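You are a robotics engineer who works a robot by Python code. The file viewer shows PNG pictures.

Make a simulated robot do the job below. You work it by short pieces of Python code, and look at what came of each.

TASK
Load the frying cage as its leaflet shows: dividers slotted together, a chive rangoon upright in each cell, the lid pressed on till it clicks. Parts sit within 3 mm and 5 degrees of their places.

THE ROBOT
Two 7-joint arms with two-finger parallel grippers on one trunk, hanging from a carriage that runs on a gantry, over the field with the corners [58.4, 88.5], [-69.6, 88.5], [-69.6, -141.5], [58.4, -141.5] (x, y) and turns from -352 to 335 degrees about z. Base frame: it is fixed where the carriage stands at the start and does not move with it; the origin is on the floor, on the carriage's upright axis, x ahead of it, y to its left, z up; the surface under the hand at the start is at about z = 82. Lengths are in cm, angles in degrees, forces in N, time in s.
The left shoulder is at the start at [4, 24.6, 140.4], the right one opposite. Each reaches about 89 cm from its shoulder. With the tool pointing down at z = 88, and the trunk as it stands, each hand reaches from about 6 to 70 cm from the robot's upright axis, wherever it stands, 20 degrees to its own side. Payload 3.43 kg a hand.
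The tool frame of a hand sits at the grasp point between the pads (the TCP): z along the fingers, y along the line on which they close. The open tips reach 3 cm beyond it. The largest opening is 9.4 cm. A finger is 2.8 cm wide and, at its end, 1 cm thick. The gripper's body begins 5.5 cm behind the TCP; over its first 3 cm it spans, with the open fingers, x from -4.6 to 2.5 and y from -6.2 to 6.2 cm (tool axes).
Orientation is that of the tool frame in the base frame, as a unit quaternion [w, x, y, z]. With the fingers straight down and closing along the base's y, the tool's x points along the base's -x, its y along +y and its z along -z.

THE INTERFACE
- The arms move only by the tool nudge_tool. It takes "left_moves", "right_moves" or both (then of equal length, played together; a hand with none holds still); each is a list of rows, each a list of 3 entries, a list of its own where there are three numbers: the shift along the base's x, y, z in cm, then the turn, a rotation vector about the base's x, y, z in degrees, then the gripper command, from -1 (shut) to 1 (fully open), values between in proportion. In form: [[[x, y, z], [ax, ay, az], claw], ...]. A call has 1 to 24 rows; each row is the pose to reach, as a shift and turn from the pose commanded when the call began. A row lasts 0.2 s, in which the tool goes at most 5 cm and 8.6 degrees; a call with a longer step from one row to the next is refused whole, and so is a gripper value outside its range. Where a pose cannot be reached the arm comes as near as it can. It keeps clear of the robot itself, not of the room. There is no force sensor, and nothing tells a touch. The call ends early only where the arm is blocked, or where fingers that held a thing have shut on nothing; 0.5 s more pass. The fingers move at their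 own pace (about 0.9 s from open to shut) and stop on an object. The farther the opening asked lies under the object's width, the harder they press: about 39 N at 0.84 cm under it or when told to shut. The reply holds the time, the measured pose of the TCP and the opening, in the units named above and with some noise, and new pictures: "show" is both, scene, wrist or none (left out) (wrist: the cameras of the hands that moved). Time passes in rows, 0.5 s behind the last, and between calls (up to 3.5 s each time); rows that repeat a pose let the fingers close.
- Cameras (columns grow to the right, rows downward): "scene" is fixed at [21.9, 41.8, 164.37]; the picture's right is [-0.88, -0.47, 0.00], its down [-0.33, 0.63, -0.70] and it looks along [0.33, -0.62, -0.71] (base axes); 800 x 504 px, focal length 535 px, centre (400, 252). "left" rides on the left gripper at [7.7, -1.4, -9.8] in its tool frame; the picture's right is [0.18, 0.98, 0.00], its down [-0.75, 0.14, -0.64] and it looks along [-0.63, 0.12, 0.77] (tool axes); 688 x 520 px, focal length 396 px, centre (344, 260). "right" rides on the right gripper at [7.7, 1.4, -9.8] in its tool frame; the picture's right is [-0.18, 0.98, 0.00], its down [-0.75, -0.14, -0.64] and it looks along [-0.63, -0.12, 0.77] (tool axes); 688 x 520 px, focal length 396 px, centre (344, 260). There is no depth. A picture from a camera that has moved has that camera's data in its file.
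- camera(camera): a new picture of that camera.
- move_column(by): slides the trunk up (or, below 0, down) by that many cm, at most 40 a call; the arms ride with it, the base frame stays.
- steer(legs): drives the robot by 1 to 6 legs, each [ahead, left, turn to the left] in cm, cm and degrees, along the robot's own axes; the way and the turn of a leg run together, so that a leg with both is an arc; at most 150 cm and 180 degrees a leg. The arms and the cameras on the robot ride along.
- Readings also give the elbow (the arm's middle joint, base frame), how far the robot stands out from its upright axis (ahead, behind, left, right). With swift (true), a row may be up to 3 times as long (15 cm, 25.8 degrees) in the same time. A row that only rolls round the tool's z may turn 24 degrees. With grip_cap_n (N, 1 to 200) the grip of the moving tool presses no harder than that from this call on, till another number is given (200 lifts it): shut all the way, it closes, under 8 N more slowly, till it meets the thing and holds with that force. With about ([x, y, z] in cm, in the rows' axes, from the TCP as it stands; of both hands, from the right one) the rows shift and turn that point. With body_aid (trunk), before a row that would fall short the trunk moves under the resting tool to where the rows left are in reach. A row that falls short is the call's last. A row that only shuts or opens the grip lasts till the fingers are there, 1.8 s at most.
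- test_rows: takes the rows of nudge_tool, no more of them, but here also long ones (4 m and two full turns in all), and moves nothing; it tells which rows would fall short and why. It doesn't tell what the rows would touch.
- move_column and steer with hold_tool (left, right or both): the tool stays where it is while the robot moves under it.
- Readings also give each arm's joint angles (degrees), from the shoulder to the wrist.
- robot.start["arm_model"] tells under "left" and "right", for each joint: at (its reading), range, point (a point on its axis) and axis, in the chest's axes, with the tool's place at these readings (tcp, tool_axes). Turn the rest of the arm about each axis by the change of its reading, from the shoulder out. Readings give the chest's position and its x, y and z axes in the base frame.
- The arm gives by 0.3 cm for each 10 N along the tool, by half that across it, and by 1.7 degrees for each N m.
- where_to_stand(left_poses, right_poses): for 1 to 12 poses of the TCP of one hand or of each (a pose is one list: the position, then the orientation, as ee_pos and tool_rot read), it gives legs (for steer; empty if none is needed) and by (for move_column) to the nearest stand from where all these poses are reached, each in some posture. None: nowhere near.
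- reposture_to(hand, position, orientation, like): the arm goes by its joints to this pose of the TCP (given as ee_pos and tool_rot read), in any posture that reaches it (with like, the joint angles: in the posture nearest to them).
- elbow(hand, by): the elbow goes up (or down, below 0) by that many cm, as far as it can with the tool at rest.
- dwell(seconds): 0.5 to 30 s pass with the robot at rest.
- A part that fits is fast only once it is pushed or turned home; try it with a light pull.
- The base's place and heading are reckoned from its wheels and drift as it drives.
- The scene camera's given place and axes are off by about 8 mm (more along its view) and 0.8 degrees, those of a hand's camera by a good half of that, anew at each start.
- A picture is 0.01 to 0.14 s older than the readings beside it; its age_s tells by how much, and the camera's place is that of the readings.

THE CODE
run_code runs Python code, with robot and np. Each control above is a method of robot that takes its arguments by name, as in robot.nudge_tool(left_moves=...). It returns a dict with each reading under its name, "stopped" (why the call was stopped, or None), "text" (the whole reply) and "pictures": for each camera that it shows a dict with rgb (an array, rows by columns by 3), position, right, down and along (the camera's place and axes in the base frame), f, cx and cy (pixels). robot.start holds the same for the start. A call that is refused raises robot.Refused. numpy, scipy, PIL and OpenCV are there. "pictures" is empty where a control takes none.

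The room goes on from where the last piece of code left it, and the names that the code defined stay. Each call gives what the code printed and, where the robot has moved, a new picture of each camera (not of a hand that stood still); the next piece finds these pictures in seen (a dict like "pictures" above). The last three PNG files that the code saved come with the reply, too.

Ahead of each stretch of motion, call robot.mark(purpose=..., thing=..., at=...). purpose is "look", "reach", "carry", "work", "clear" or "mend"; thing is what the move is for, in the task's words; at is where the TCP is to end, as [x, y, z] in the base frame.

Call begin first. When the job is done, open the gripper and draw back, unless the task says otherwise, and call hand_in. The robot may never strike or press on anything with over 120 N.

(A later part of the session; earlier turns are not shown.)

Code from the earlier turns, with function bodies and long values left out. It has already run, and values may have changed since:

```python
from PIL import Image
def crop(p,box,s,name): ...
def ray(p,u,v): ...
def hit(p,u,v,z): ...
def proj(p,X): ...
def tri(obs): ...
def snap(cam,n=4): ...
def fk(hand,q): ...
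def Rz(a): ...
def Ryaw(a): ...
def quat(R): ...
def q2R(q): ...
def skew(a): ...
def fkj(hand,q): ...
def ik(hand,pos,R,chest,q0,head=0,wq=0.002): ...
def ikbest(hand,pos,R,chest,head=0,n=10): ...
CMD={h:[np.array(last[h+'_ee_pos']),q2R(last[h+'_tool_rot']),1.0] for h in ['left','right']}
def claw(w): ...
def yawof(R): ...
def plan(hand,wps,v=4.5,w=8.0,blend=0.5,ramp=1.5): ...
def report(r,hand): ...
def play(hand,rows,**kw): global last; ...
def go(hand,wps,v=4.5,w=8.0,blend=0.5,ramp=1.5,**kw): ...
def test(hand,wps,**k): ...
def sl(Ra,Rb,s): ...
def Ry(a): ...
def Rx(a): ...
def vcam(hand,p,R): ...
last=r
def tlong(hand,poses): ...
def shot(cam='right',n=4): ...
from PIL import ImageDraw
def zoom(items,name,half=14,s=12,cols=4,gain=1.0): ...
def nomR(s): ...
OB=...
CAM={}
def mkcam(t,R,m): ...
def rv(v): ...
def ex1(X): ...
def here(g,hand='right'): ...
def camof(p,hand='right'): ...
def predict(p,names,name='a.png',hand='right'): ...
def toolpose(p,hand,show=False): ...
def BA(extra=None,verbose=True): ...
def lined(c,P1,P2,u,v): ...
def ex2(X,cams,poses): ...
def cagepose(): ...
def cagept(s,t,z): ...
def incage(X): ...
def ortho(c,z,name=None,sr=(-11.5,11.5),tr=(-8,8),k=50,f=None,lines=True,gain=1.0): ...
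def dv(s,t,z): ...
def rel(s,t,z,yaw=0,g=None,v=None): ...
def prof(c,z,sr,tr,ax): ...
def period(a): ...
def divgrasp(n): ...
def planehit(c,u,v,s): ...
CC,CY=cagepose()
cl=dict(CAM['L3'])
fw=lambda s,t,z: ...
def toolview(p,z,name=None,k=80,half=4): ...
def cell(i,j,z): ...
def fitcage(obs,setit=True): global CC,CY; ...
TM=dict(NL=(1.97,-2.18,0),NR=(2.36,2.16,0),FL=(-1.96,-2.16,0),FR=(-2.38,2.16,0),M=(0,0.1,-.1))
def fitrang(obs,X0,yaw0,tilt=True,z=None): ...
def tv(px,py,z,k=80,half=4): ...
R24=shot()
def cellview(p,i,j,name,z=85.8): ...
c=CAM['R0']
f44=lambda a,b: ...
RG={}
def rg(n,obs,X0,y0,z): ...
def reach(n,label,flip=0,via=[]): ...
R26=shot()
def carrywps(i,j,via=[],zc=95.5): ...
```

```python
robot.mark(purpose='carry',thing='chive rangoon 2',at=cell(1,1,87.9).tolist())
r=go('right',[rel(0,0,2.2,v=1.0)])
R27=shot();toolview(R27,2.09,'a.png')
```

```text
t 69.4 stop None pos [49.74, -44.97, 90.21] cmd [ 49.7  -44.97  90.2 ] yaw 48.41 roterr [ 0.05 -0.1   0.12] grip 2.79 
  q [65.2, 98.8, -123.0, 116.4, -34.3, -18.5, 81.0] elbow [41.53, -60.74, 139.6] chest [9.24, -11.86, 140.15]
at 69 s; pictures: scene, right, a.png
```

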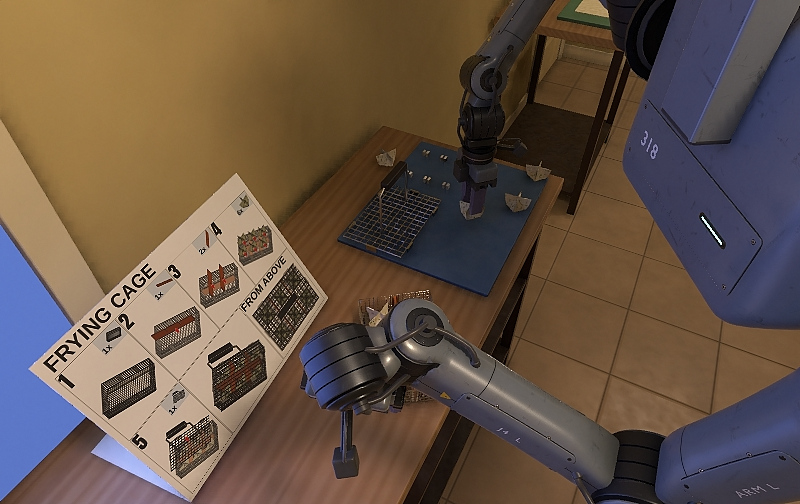

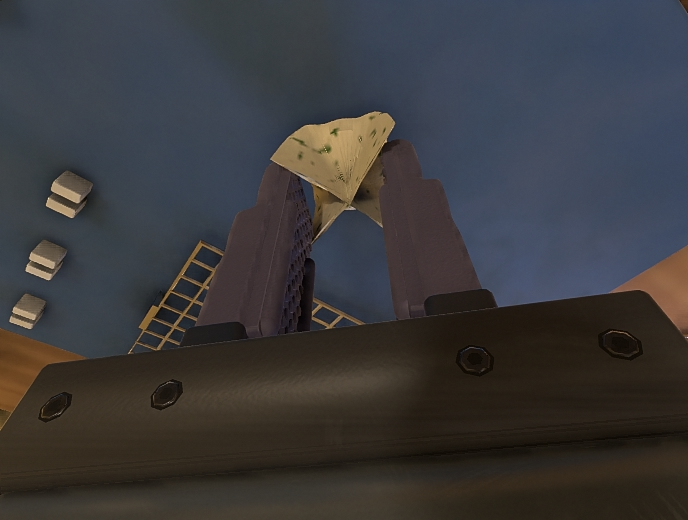

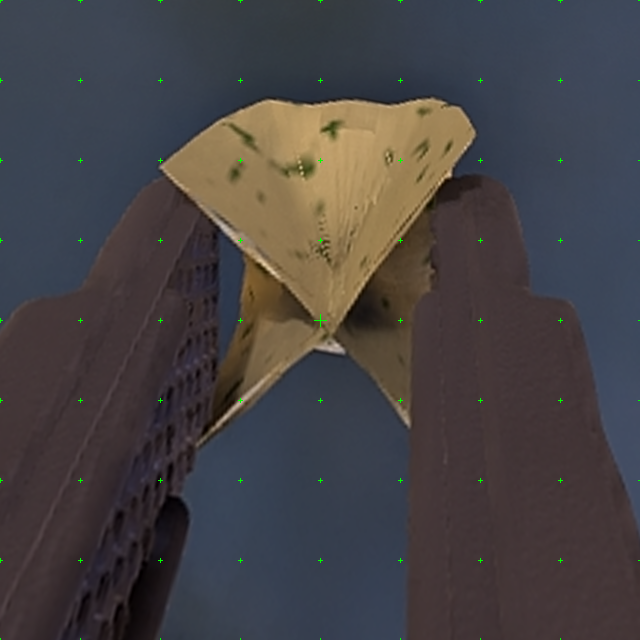

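```python
r=go('right',carrywps(1,1)[1:],blend=.5,grip_cap_n=4)
R28=shot();L20=shot('left');print(incage(toolpose(R28,'right',True)[0]))
crop(L20,(130,60,420,340),4,'a.png');toolview(R28,2.09,'b.png');cellview(R28,1,1,'c.png',toolpose(R28,'right')[0][2]-2.09)
```

```text
t 73.3 stop None pos [45.01, 0.12, 89.19] cmd [45.07  0.08 89.2 ] yaw 128.20 roterr [ 0.05 -0.15  0.06] grip 2.76 
  q [68.9, 23.2, -109.4, 98.1, -64.8, -23.1, 67.7] elbow [56.78, -23.19, 127.65] chest [9.22, -11.95, 140.35]
read [45.01  0.12 89.19] 128.20 cam [45.06 -0.   89.21] 128.29 [-0.18  0.02  0.09]
[ 6.76  3.34 89.2 ]
at 73 s; pictures: scene, right, a.png, b.png, c.png
```

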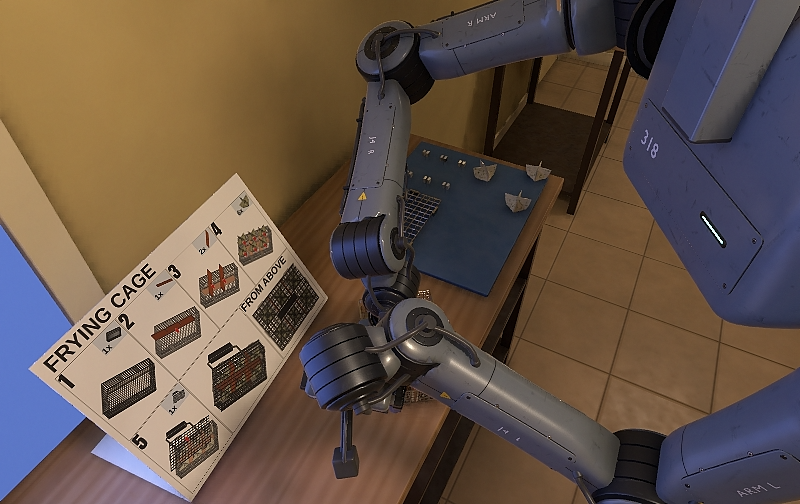

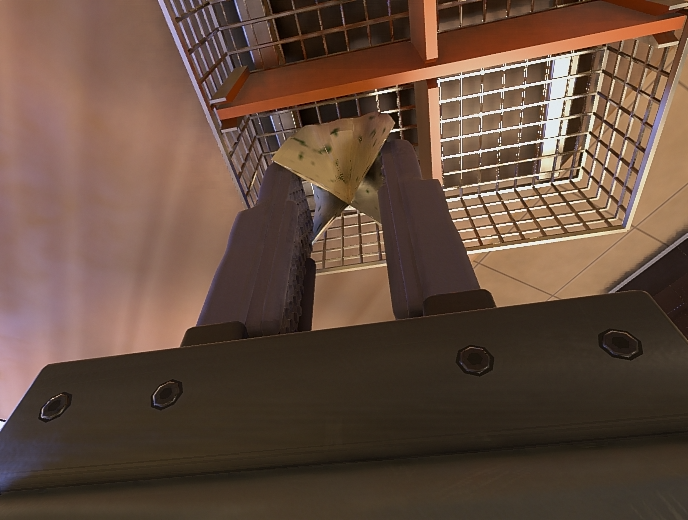

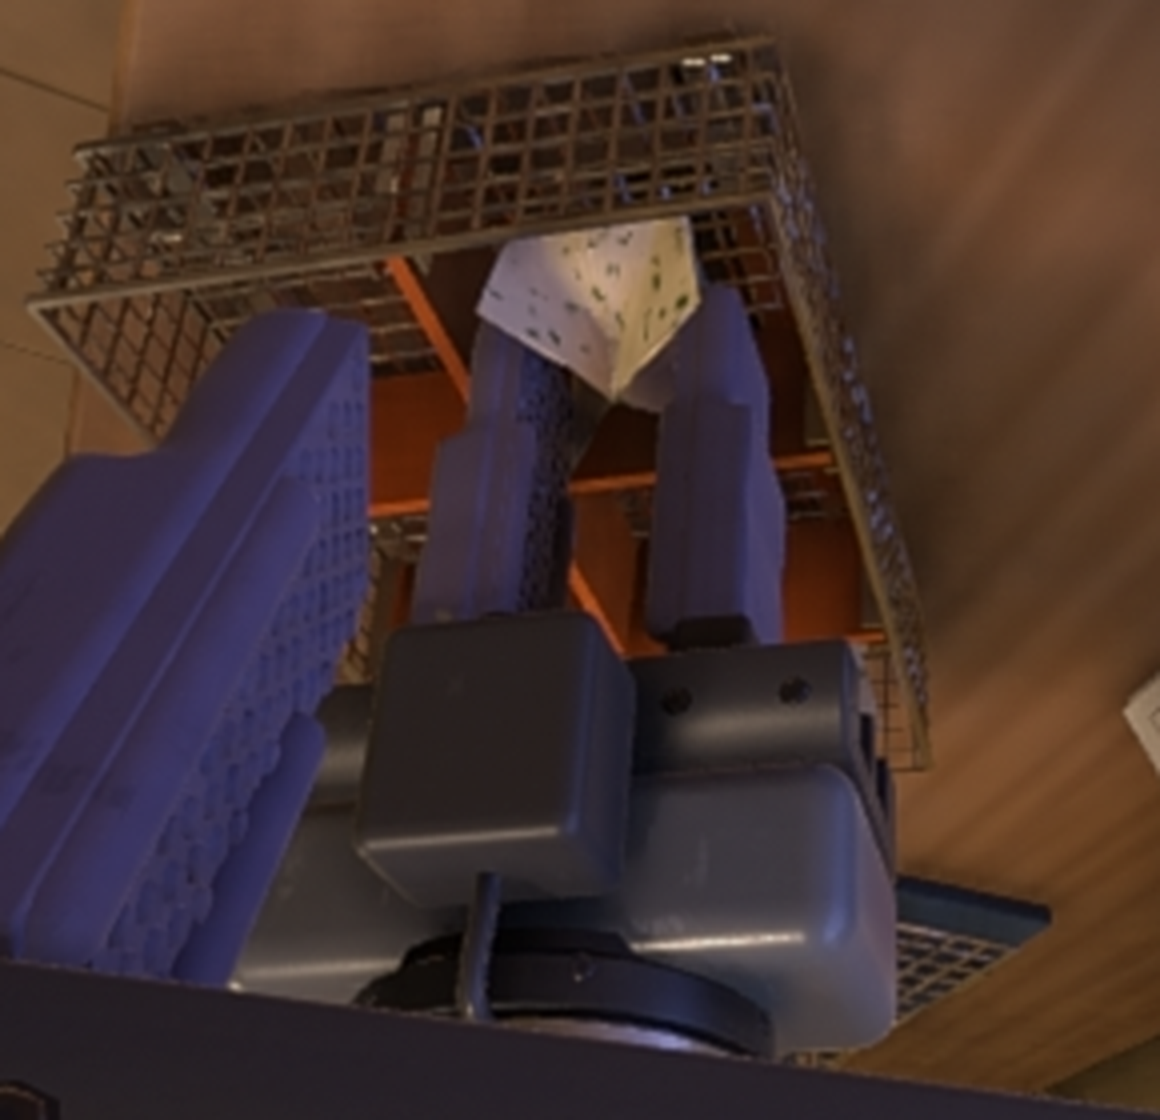

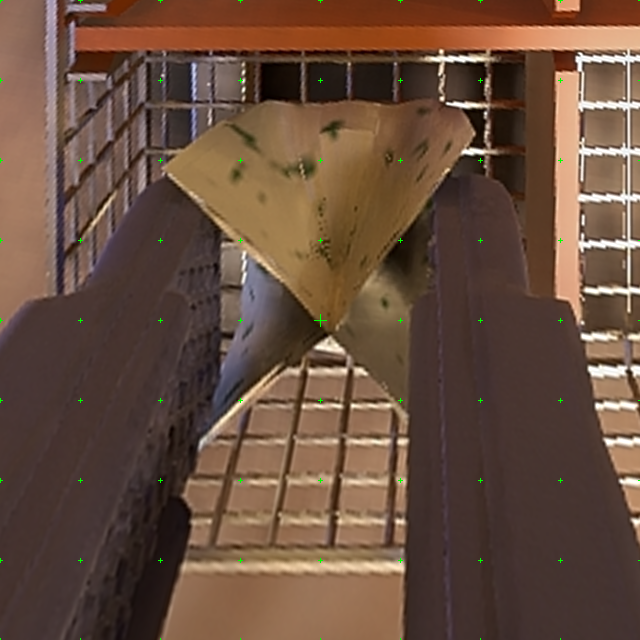

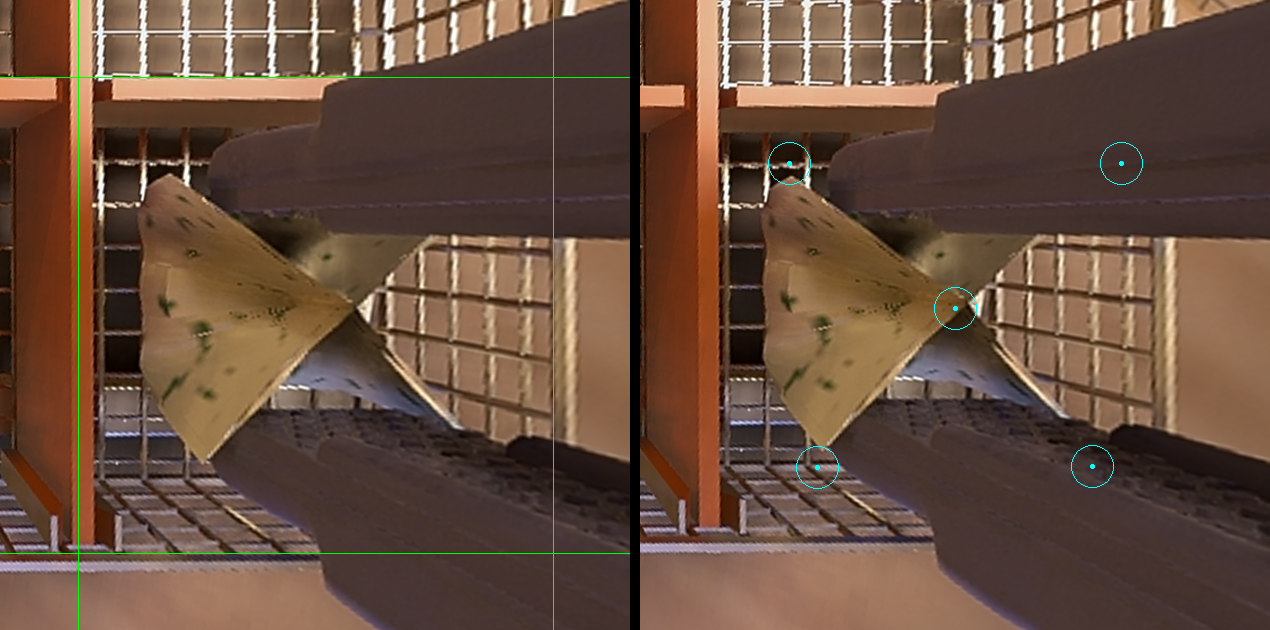

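```python
def setdown(ds,dt,dz,dy,i,j):
    rows=plan('right',[rel(ds,dt,dz*.55,dy,v=.6),rel(ds,dt,dz,dy,v=.5)],blend=.3)
    rows.append([rows[-1][0],rows[-1][1],claw(3.9)])
    play('right',rows);p=shot();print(incage(toolpose(p,'right',True)[0]));cellview(p,i,j,'a.png');return p
R29=setdown(0,.19,-1.3,0,1,1)
```

```text
t 74.8 stop None pos [45.17, 0.21, 87.85] cmd [45.22  0.2  87.9 ] yaw 128.20 roterr [-0.1   0.05  0.06] grip 3.9 
  q [67.7, 22.5, -109.8, 95.5, -63.4, -23.1, 65.8] elbow [56.42, -22.97, 126.96] chest [9.21, -11.94, 140.35]
read [45.17  0.21 87.85] 128.20 cam [45.19  0.12 87.83] 128.27 [ 0.03 -0.1   0.07]
[ 6.76  3.52 87.84]
at 75 s; pictures: scene, right, a.png
```

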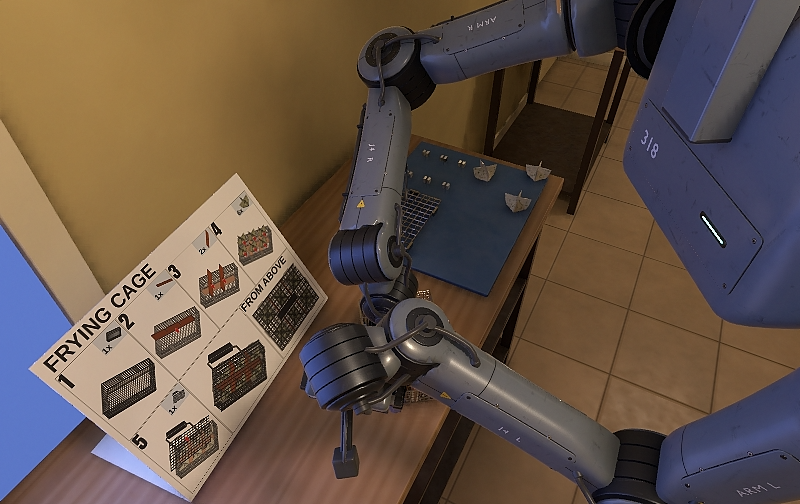

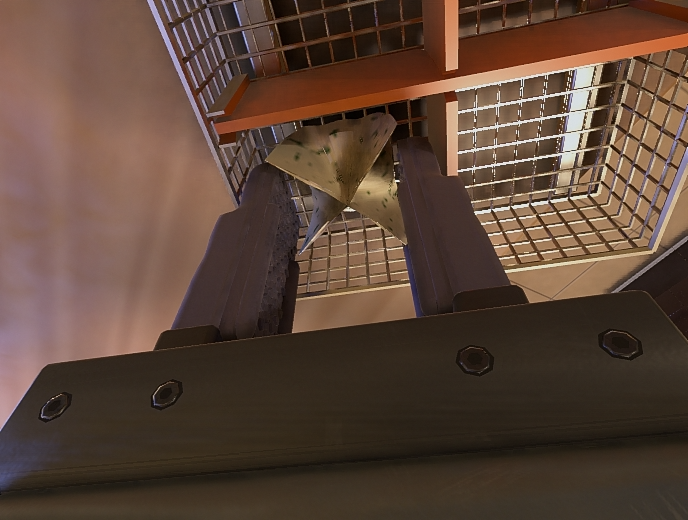

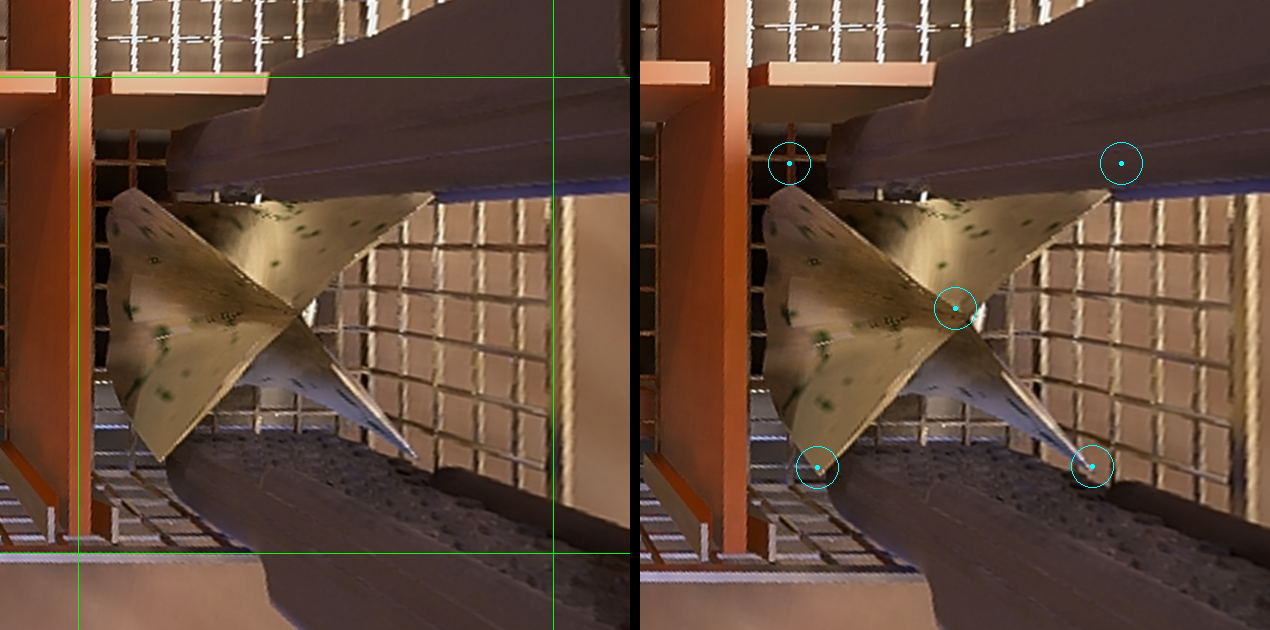

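```python
R30=reach('r2','chive rangoon 3',180);L21=shot('left');crop(L21,(130,60,400,290),5,'b.png')
```

```text
19 every row is in reach
t 79.1 stop None pos [41.9, -54.66, 87.77] cmd [ 41.94 -54.85  88.  ] yaw 140.38 roterr [ 0.29  0.14 -0.13] grip 4.77 
  q [46.9, 102.7, -127.7, 111.9, -10.1, -12.7, -23.2] elbow [40.05, -61.56, 142.2] chest [9.21, -11.95, 140.36]
read [ 41.9  -54.66  87.77] 140.38 cam [ 41.95 -54.71  87.88] 140.45 [-0.11  0.02  0.07]
top in tool z 1.926482385321222
at 79 s; pictures: scene, right, a.png, b.png
```

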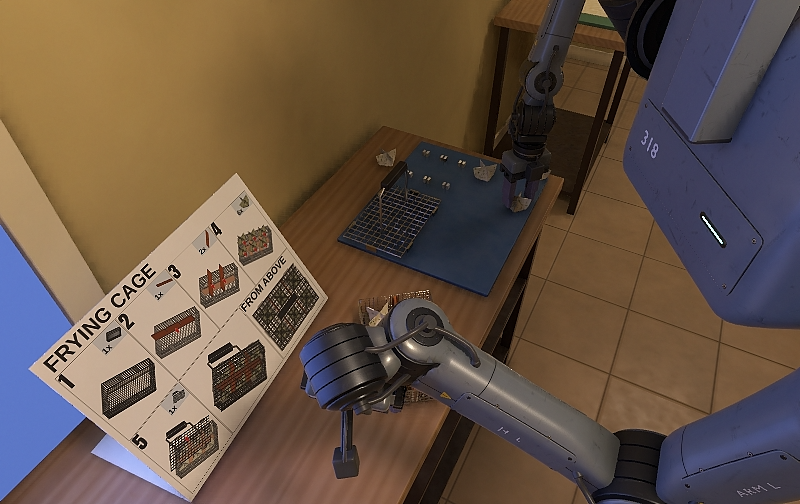

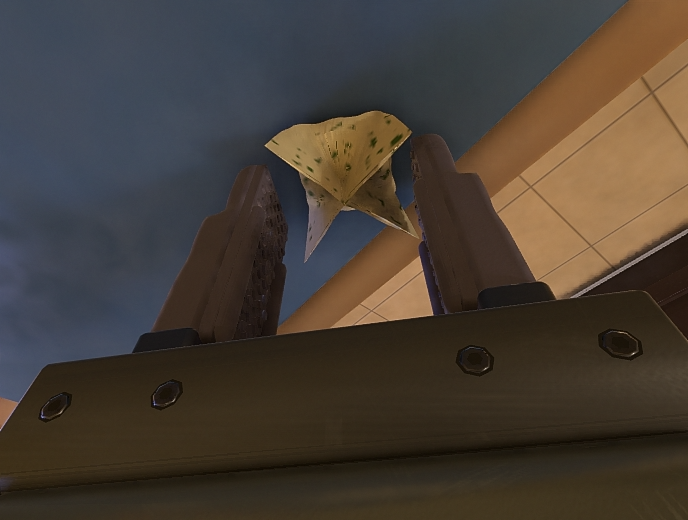

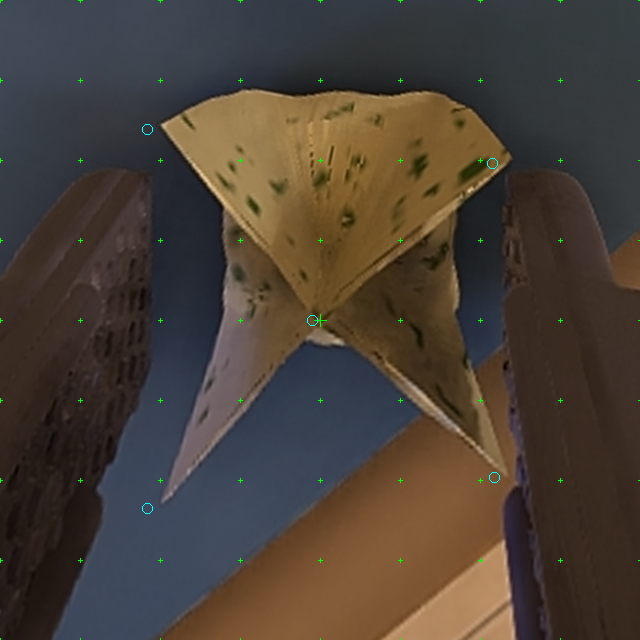

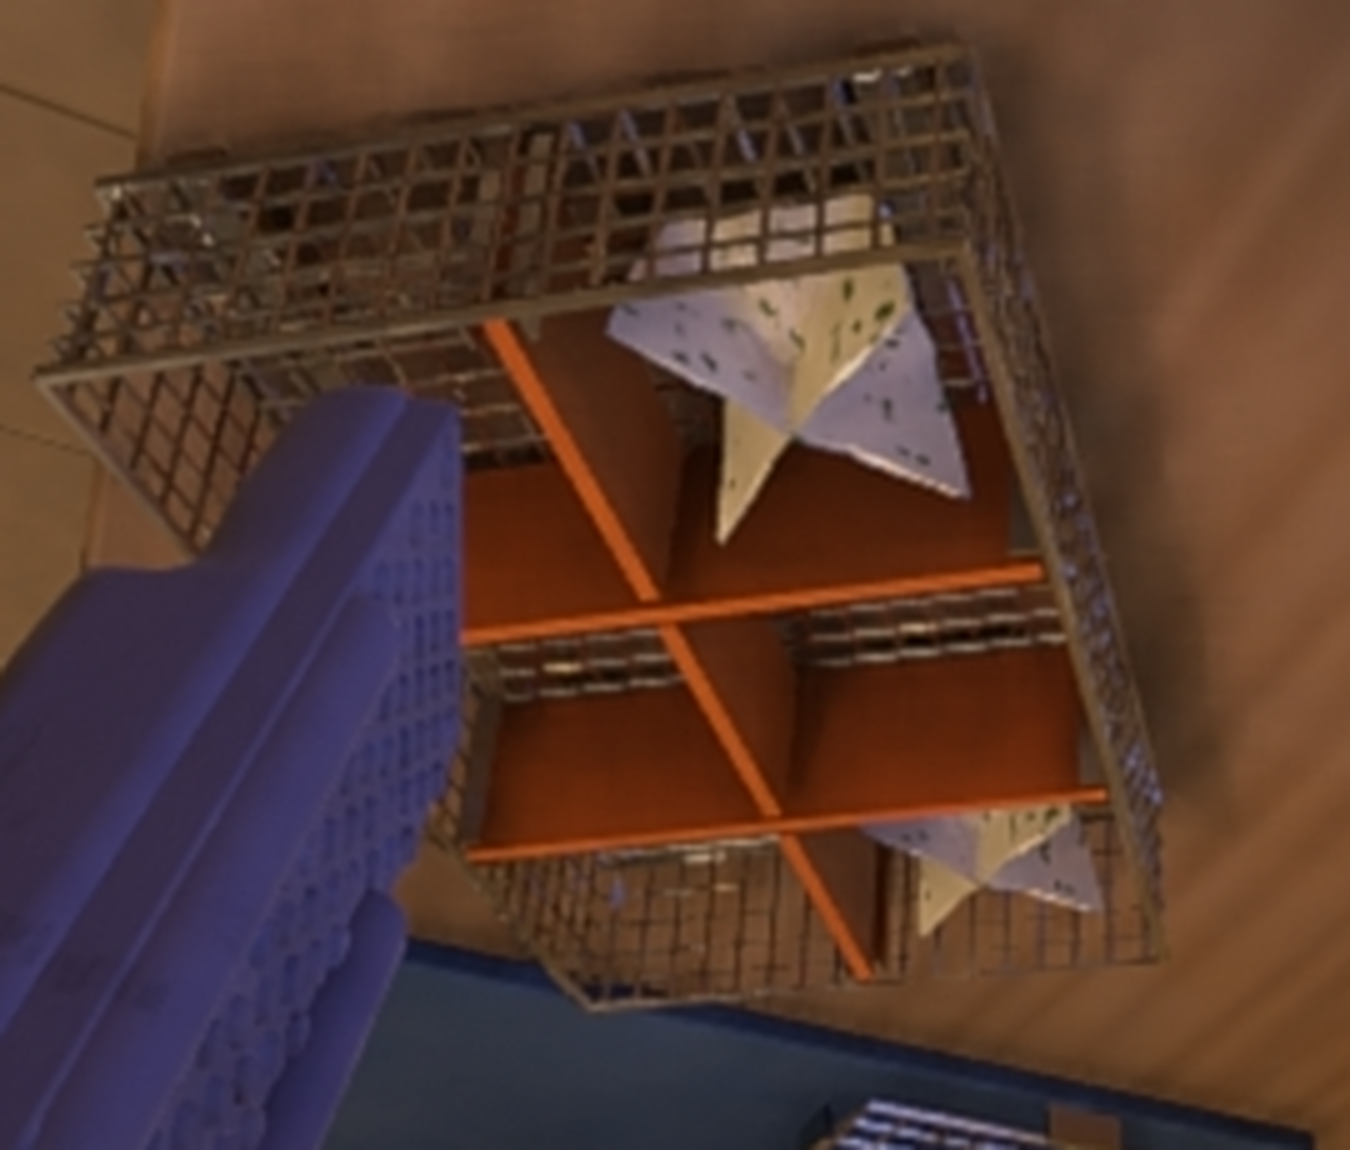

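```python
def leftcheck(cg,rs,f):
    global CC,CY
    sv=(CC.copy(),CY);fitcage([(cl,n,*f(*p)) for n,p in cg.items()])
    for (i,j,flip),o in rs.items():
        x=fitrang([(cl,n,*f(*p)) for n,p in o.items()],cell(i,j,85.8),CY+flip,False,85.8)
        print('  cell',i,j,'err',incage(x[:3])[:2]-[6.76*i,3.39*j],'yaw %.1f'%x[5])
    CC,CY=sv
f5=lambda a,b:(130+a/5,60+b/5)
leftcheck(dict(C=(37,379),B=(962,246),A=(1163,960),D=(588,1005),X2=(659,613),X1=(778,825)),{(1,1,0):dict(FR=(606,333),FL=(913,305),NL=(971,499),NR=(720,546),M=(794,432)),(-1,1,0):dict(FR=(858,826),NL=(1102,912),NR=(922,937),M=(982,882))},f5)
def grip(dx,dy,dz,cap=4):
    d=(CMD['right'][1]@[dx,dy,0]+[0,0,dz]).tolist()
    rows=([[d,[0,0,0],CMD['right'][2]]] if np.linalg.norm(d)>0 else [])+[[d,[0,0,0],-1]]
    play('right',rows,grip_cap_n=cap);p=shot();toolpose(p,'right',True);toolview(p,2.09,'a.png');return p
R31=grip(0,.15,.15)
```

```text
cage [ 46.6   -7.24 128.  ] res [ 0.2 -0.  -0.1  0.3  0.2  0.2 -0.2  0.9 -0.2 -0.6  0.2 -0.7]
rangoon [45.29  0.05 85.8 ] rot [-0.    0.    0.45] res [ 0.8 -0.5 -1.2  1.1 -0.1 -0.7  0.  -0.4  0.5  0.1 -0.   0.   0. ]
  cell 1 1 err [-0.21  0.07] yaw 0.5
rangoon [ 53.66 -10.73  85.8 ] rot [ 0.   -0.    1.28] res [ 0.   0.4  0.5 -0.3 -0.7  0.2  0.2 -0.3  0.  -0.  -0. ]
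  cell -1 1 err [-0.33  0.03] yaw 1.3
t 80.9 stop None pos [41.83, -54.84, 88.08] cmd [ 41.85 -54.96  88.15] yaw 140.38 roterr [ 0.29  0.14 -0.13] grip 3.07 
  q [46.8, 103.1, -127.6, 112.3, -10.1, -12.7, -23.4] elbow [40.2, -61.32, 142.47] chest [9.22, -11.94, 140.36]
read [ 41.83 -54.84  88.08] 140.38 cam [ 41.75 -54.78  87.98] 140.50 [-0.11 -0.03  0.12]
at 81 s; pictures: scene, right, a.png
```

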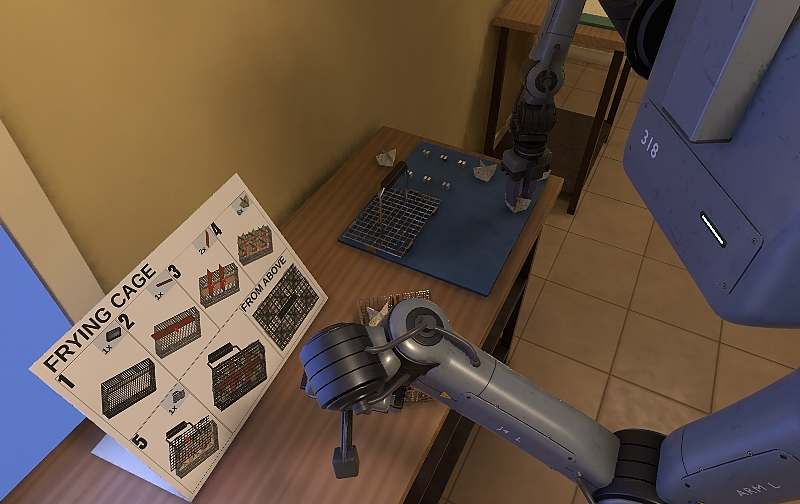

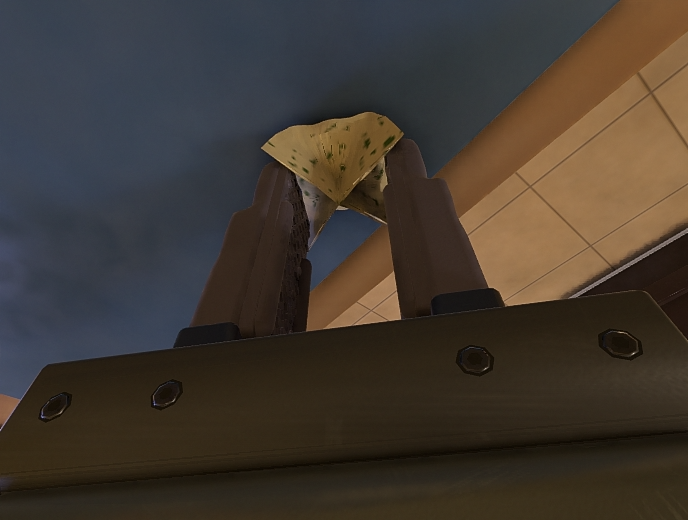

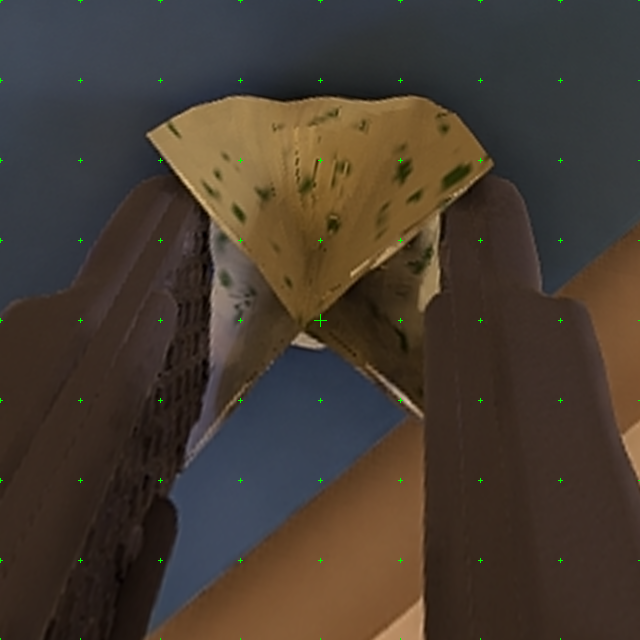

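```python
def carry(i,j,label,via=[],zc=95.5,flip=0):
    robot.mark(purpose='carry',thing=label,at=cell(i,j,88).tolist())
    w=carrywps(i,j,via,zc);test('right',w,blend=.5);go('right',w,blend=.5)
    p=shot();t,R=toolpose(p,'right',True);print(incage(t))
    toolview(p,2.09,'b.png');cellview(p,i,j,'c.png',t[2]-2.09,flip);return p
def cellview(p,i,j,name,z=85.92,flip=0):
    c=camof(p);s0,t0=6.76*i,3.39*j;k=70;sg=-1 if flip else 1
    M=Image.new('RGB',(2*9*k+10,9*k))
    for n,zz in enumerate((86.45,z)):
        im=ortho(c,zz,None,(s0-4.5,s0+4.5),(t0-4.5,t0+4.5),k,lines=(n==0));d=ImageDraw.Draw(im)
        if n:
            for a in TM.values():
                x=(4.5-sg*a[0])*k;y=(4.5-sg*a[1])*k;d.ellipse([x-.3*k,y-.3*k,x+.3*k,y+.3*k],outline=(0,255,255));d.ellipse([x-2,y-2,x+2,y+2],fill=(0,255,255))
        M.paste(im,(n*(9*k+10),0))
    M.save(name)
print(robot.test_rows(right_moves=plan('right',carrywps(1,-1),blend=.5))['text'])
assert 'every row' in robot.test_rows(right_moves=plan('right',carrywps(1,-1),blend=.5))['text']
R32=carry(1,-1,'chive rangoon 3',flip=1)
```

```text
every row is in reach
20 every row is in reach
t 85.4 stop None pos [39.78, -4.16, 89.12] cmd [39.74 -4.1  89.2 ] yaw 128.15 roterr [-0.15 -0.05  0.01] grip 2.86 
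  q [66.8, 25.2, -112.4, 108.5, -65.1, -29.9, 75.4] elbow [56.65, -24.64, 126.8] chest [9.28, -11.94, 140.43]
read [39.78 -4.16 89.12] 128.15 cam [39.81 -4.22 88.98] 128.30 [0.04 0.01 0.15]
[ 6.66 -3.4  89.05]
at 85 s; pictures: scene, right, b.png, c.png
```

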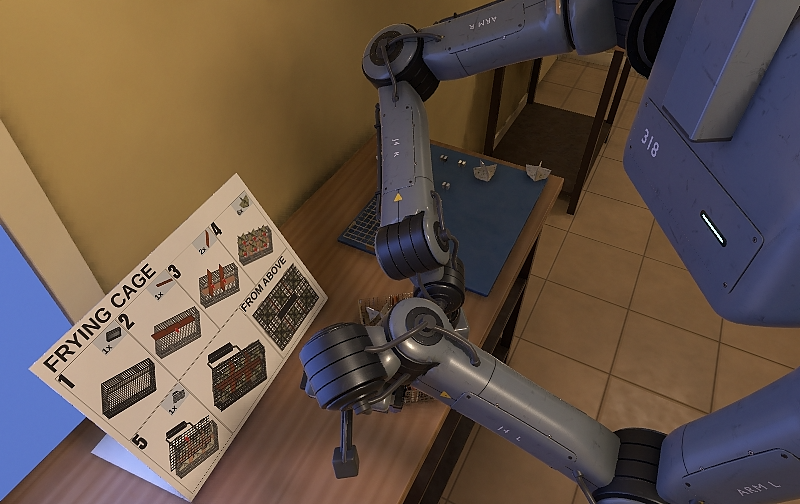

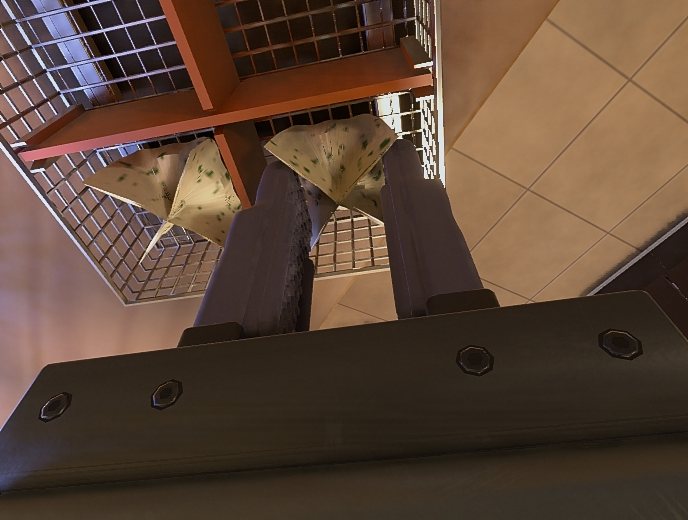

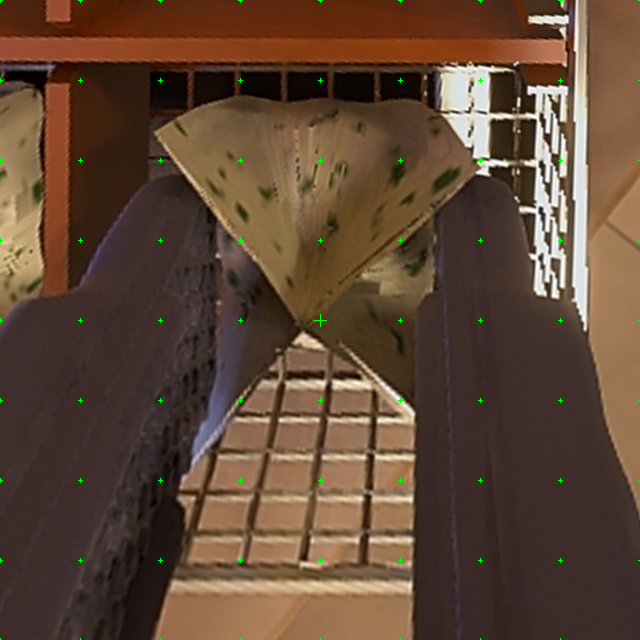

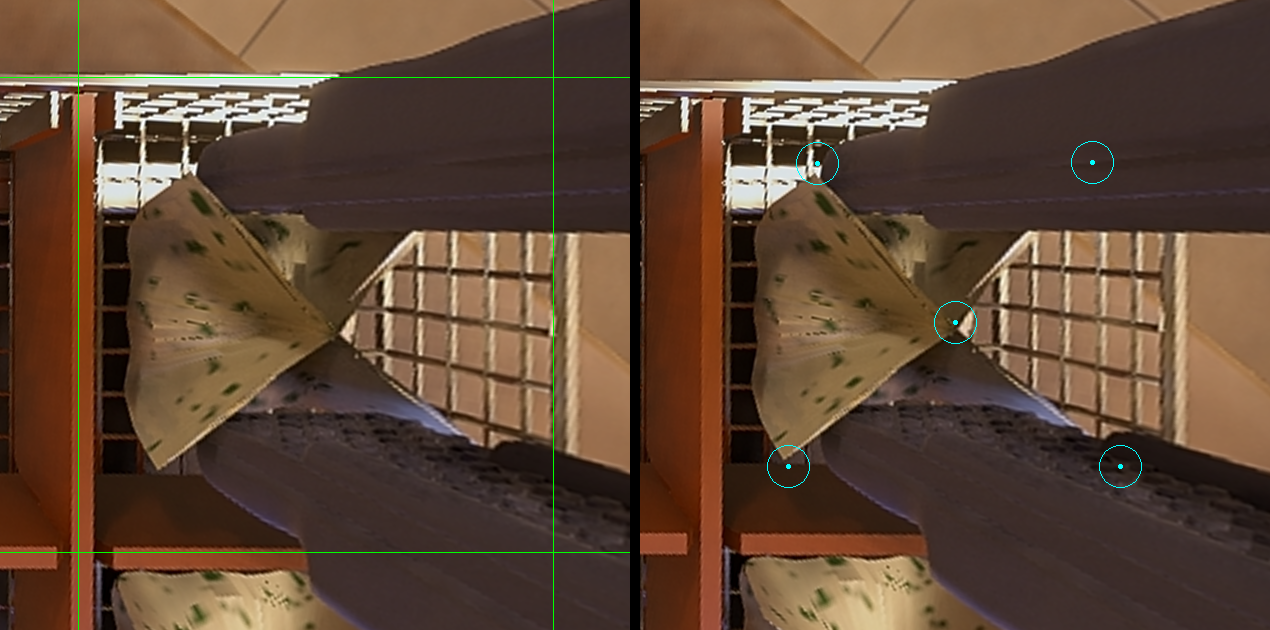

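```python
def setdown(ds,dt,dz,dy,i,j,flip=0):
    rows=plan('right',[rel(ds,dt,dz*.55,dy,v=.6),rel(ds,dt,dz,dy,v=.5)],blend=.3)
    rows.append([rows[-1][0],rows[-1][1],claw(3.9)])
    play('right',rows);p=shot();print(incage(toolpose(p,'right',True)[0]));cellview(p,i,j,'a.png',flip=flip);return p
cellview(R32,1,1,'b.png')
R33=setdown(.13,.04,-1.12,0,1,-1,1)
```

```text
t 86.9 stop None pos [39.72, -4.15, 88.17] cmd [39.69 -3.98 88.08] yaw 128.30 roterr [-0.15 -0.05  0.16] grip 3.86 
  q [65.9, 24.8, -112.7, 107.0, -64.0, -30.3, 74.2] elbow [56.08, -24.77, 126.22] chest [9.28, -11.94, 140.43]
read [39.72 -4.15 88.17] 128.30 cam [39.74 -4.08 88.12] 128.31 [0.1  0.03 0.  ]
[ 6.76 -3.4  88.14]
at 87 s; pictures: scene, right, b.png, a.png
```

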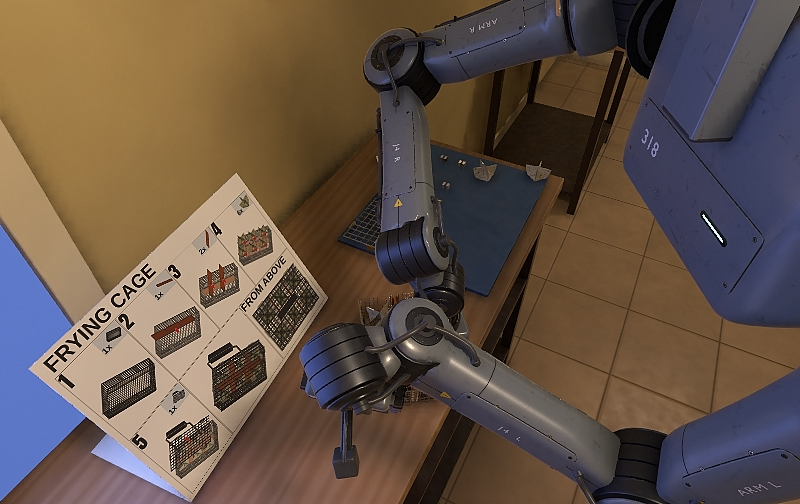

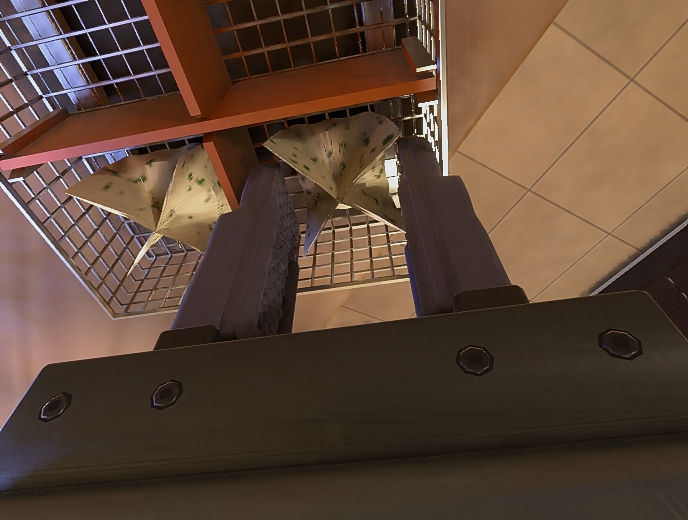

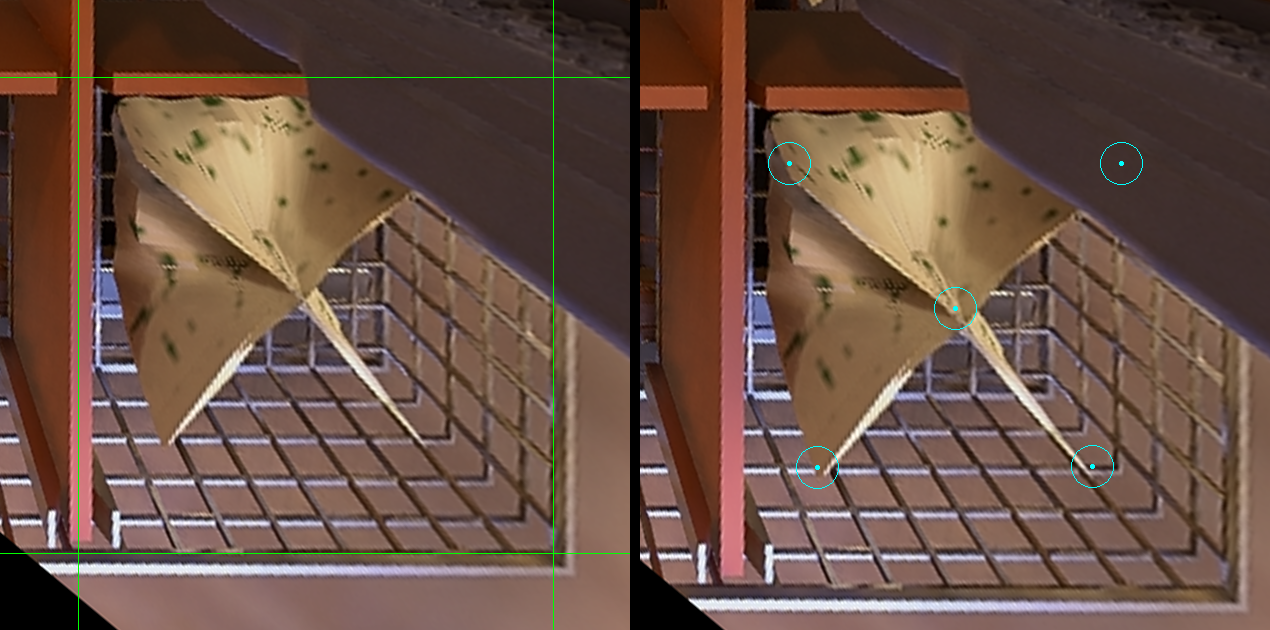

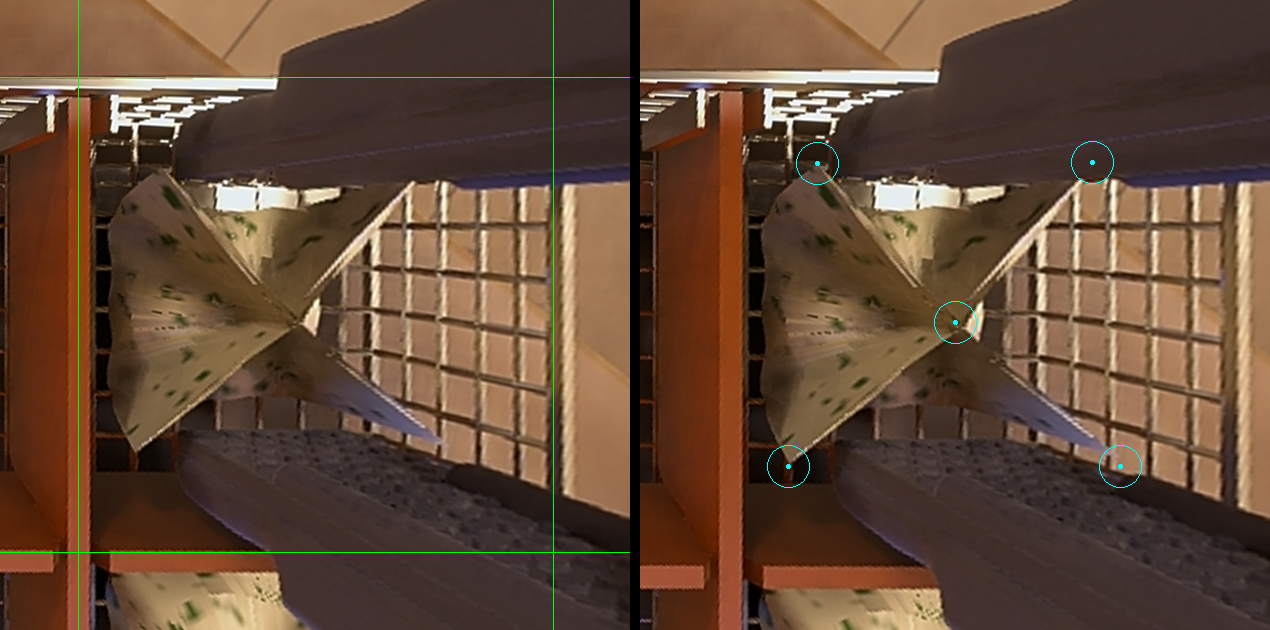

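```python
R34=reach('r4','chive rangoon 4')
```

```text
20 every row is in reach
t 91.3 stop None pos [53.08, -62.15, 87.84] cmd [ 53.04 -62.16  88.  ] yaw 87.41 roterr [-0.16  0.    0.01] grip 4.76 
  q [62.2, 100.4, -129.6, 90.2, -23.0, 4.6, 26.2] elbow [40.5, -61.27, 140.19] chest [9.27, -11.93, 140.39]
read [ 53.08 -62.15  87.84] 87.41 cam [ 53.09 -62.13  87.81] 87.51 [ 0.11 -0.07  0.1 ]
top in tool z 1.9250390750360395
at 91 s; pictures: scene, right, a.png
```

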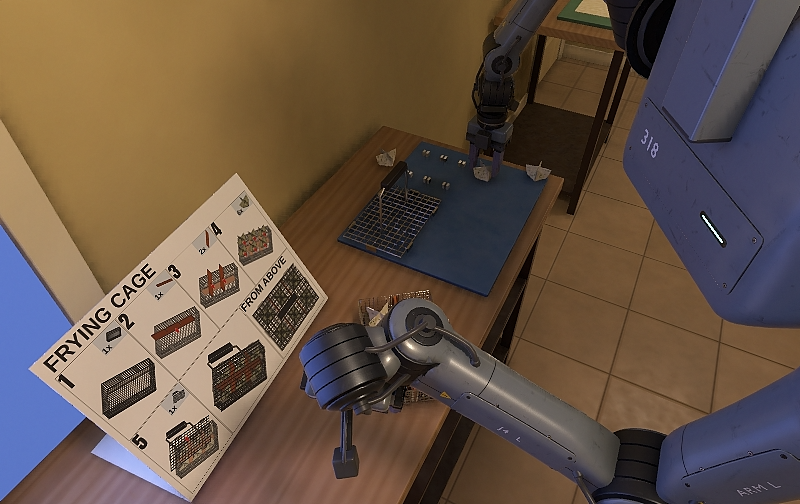

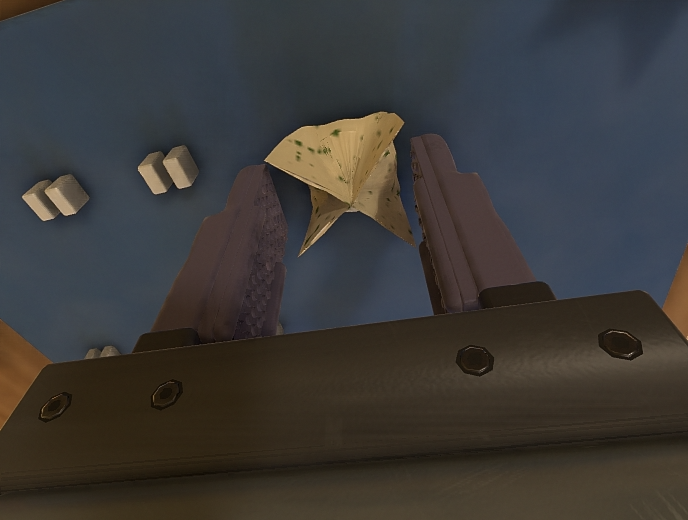

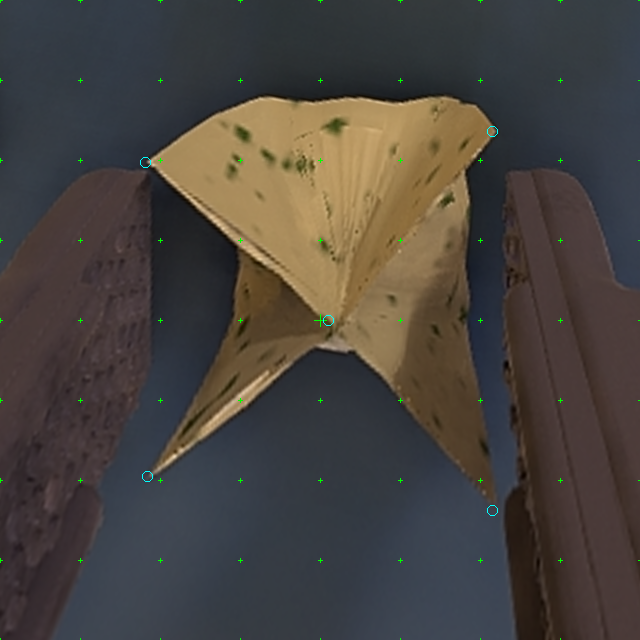

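```python
R35=grip(0,0,.15)
assert 2.8<last['right_grip_width']<3.2
R36=carry(0,1,'chive rangoon 4')
```

```text
t 92.9 stop None pos [52.97, -62.17, 88.02] cmd [ 53.04 -62.16  88.15] yaw 87.41 roterr [-0.16  0.    0.01] grip 3.05 
  q [62.3, 100.8, -129.3, 90.5, -23.5, 4.4, 26.0] elbow [40.36, -61.2, 140.33] chest [9.29, -11.93, 140.4]
read [ 52.97 -62.17  88.02] 87.41 cam [ 53.02 -62.17  88.04] 87.52 [-0.03 -0.04  0.12]
21 every row is in reach
t 97.5 stop None pos [49.23, -5.22, 89.07] cmd [49.25 -5.23 89.2 ] yaw 127.79 roterr [-0.   -0.   -0.35] grip 2.7 
  q [65.6, 34.6, -104.7, 101.0, -65.0, -25.0, 58.5] elbow [57.5, -30.23, 127.37] chest [9.29, -11.92, 140.38]
read [49.23 -5.22 89.07] 127.79 cam [49.14 -5.28 89.13] 127.81 [-0.07 -0.11  0.02]
[ 0.03  3.33 89.1 ]
at 98 s; pictures: scene, right, a.png, b.png, c.png
```

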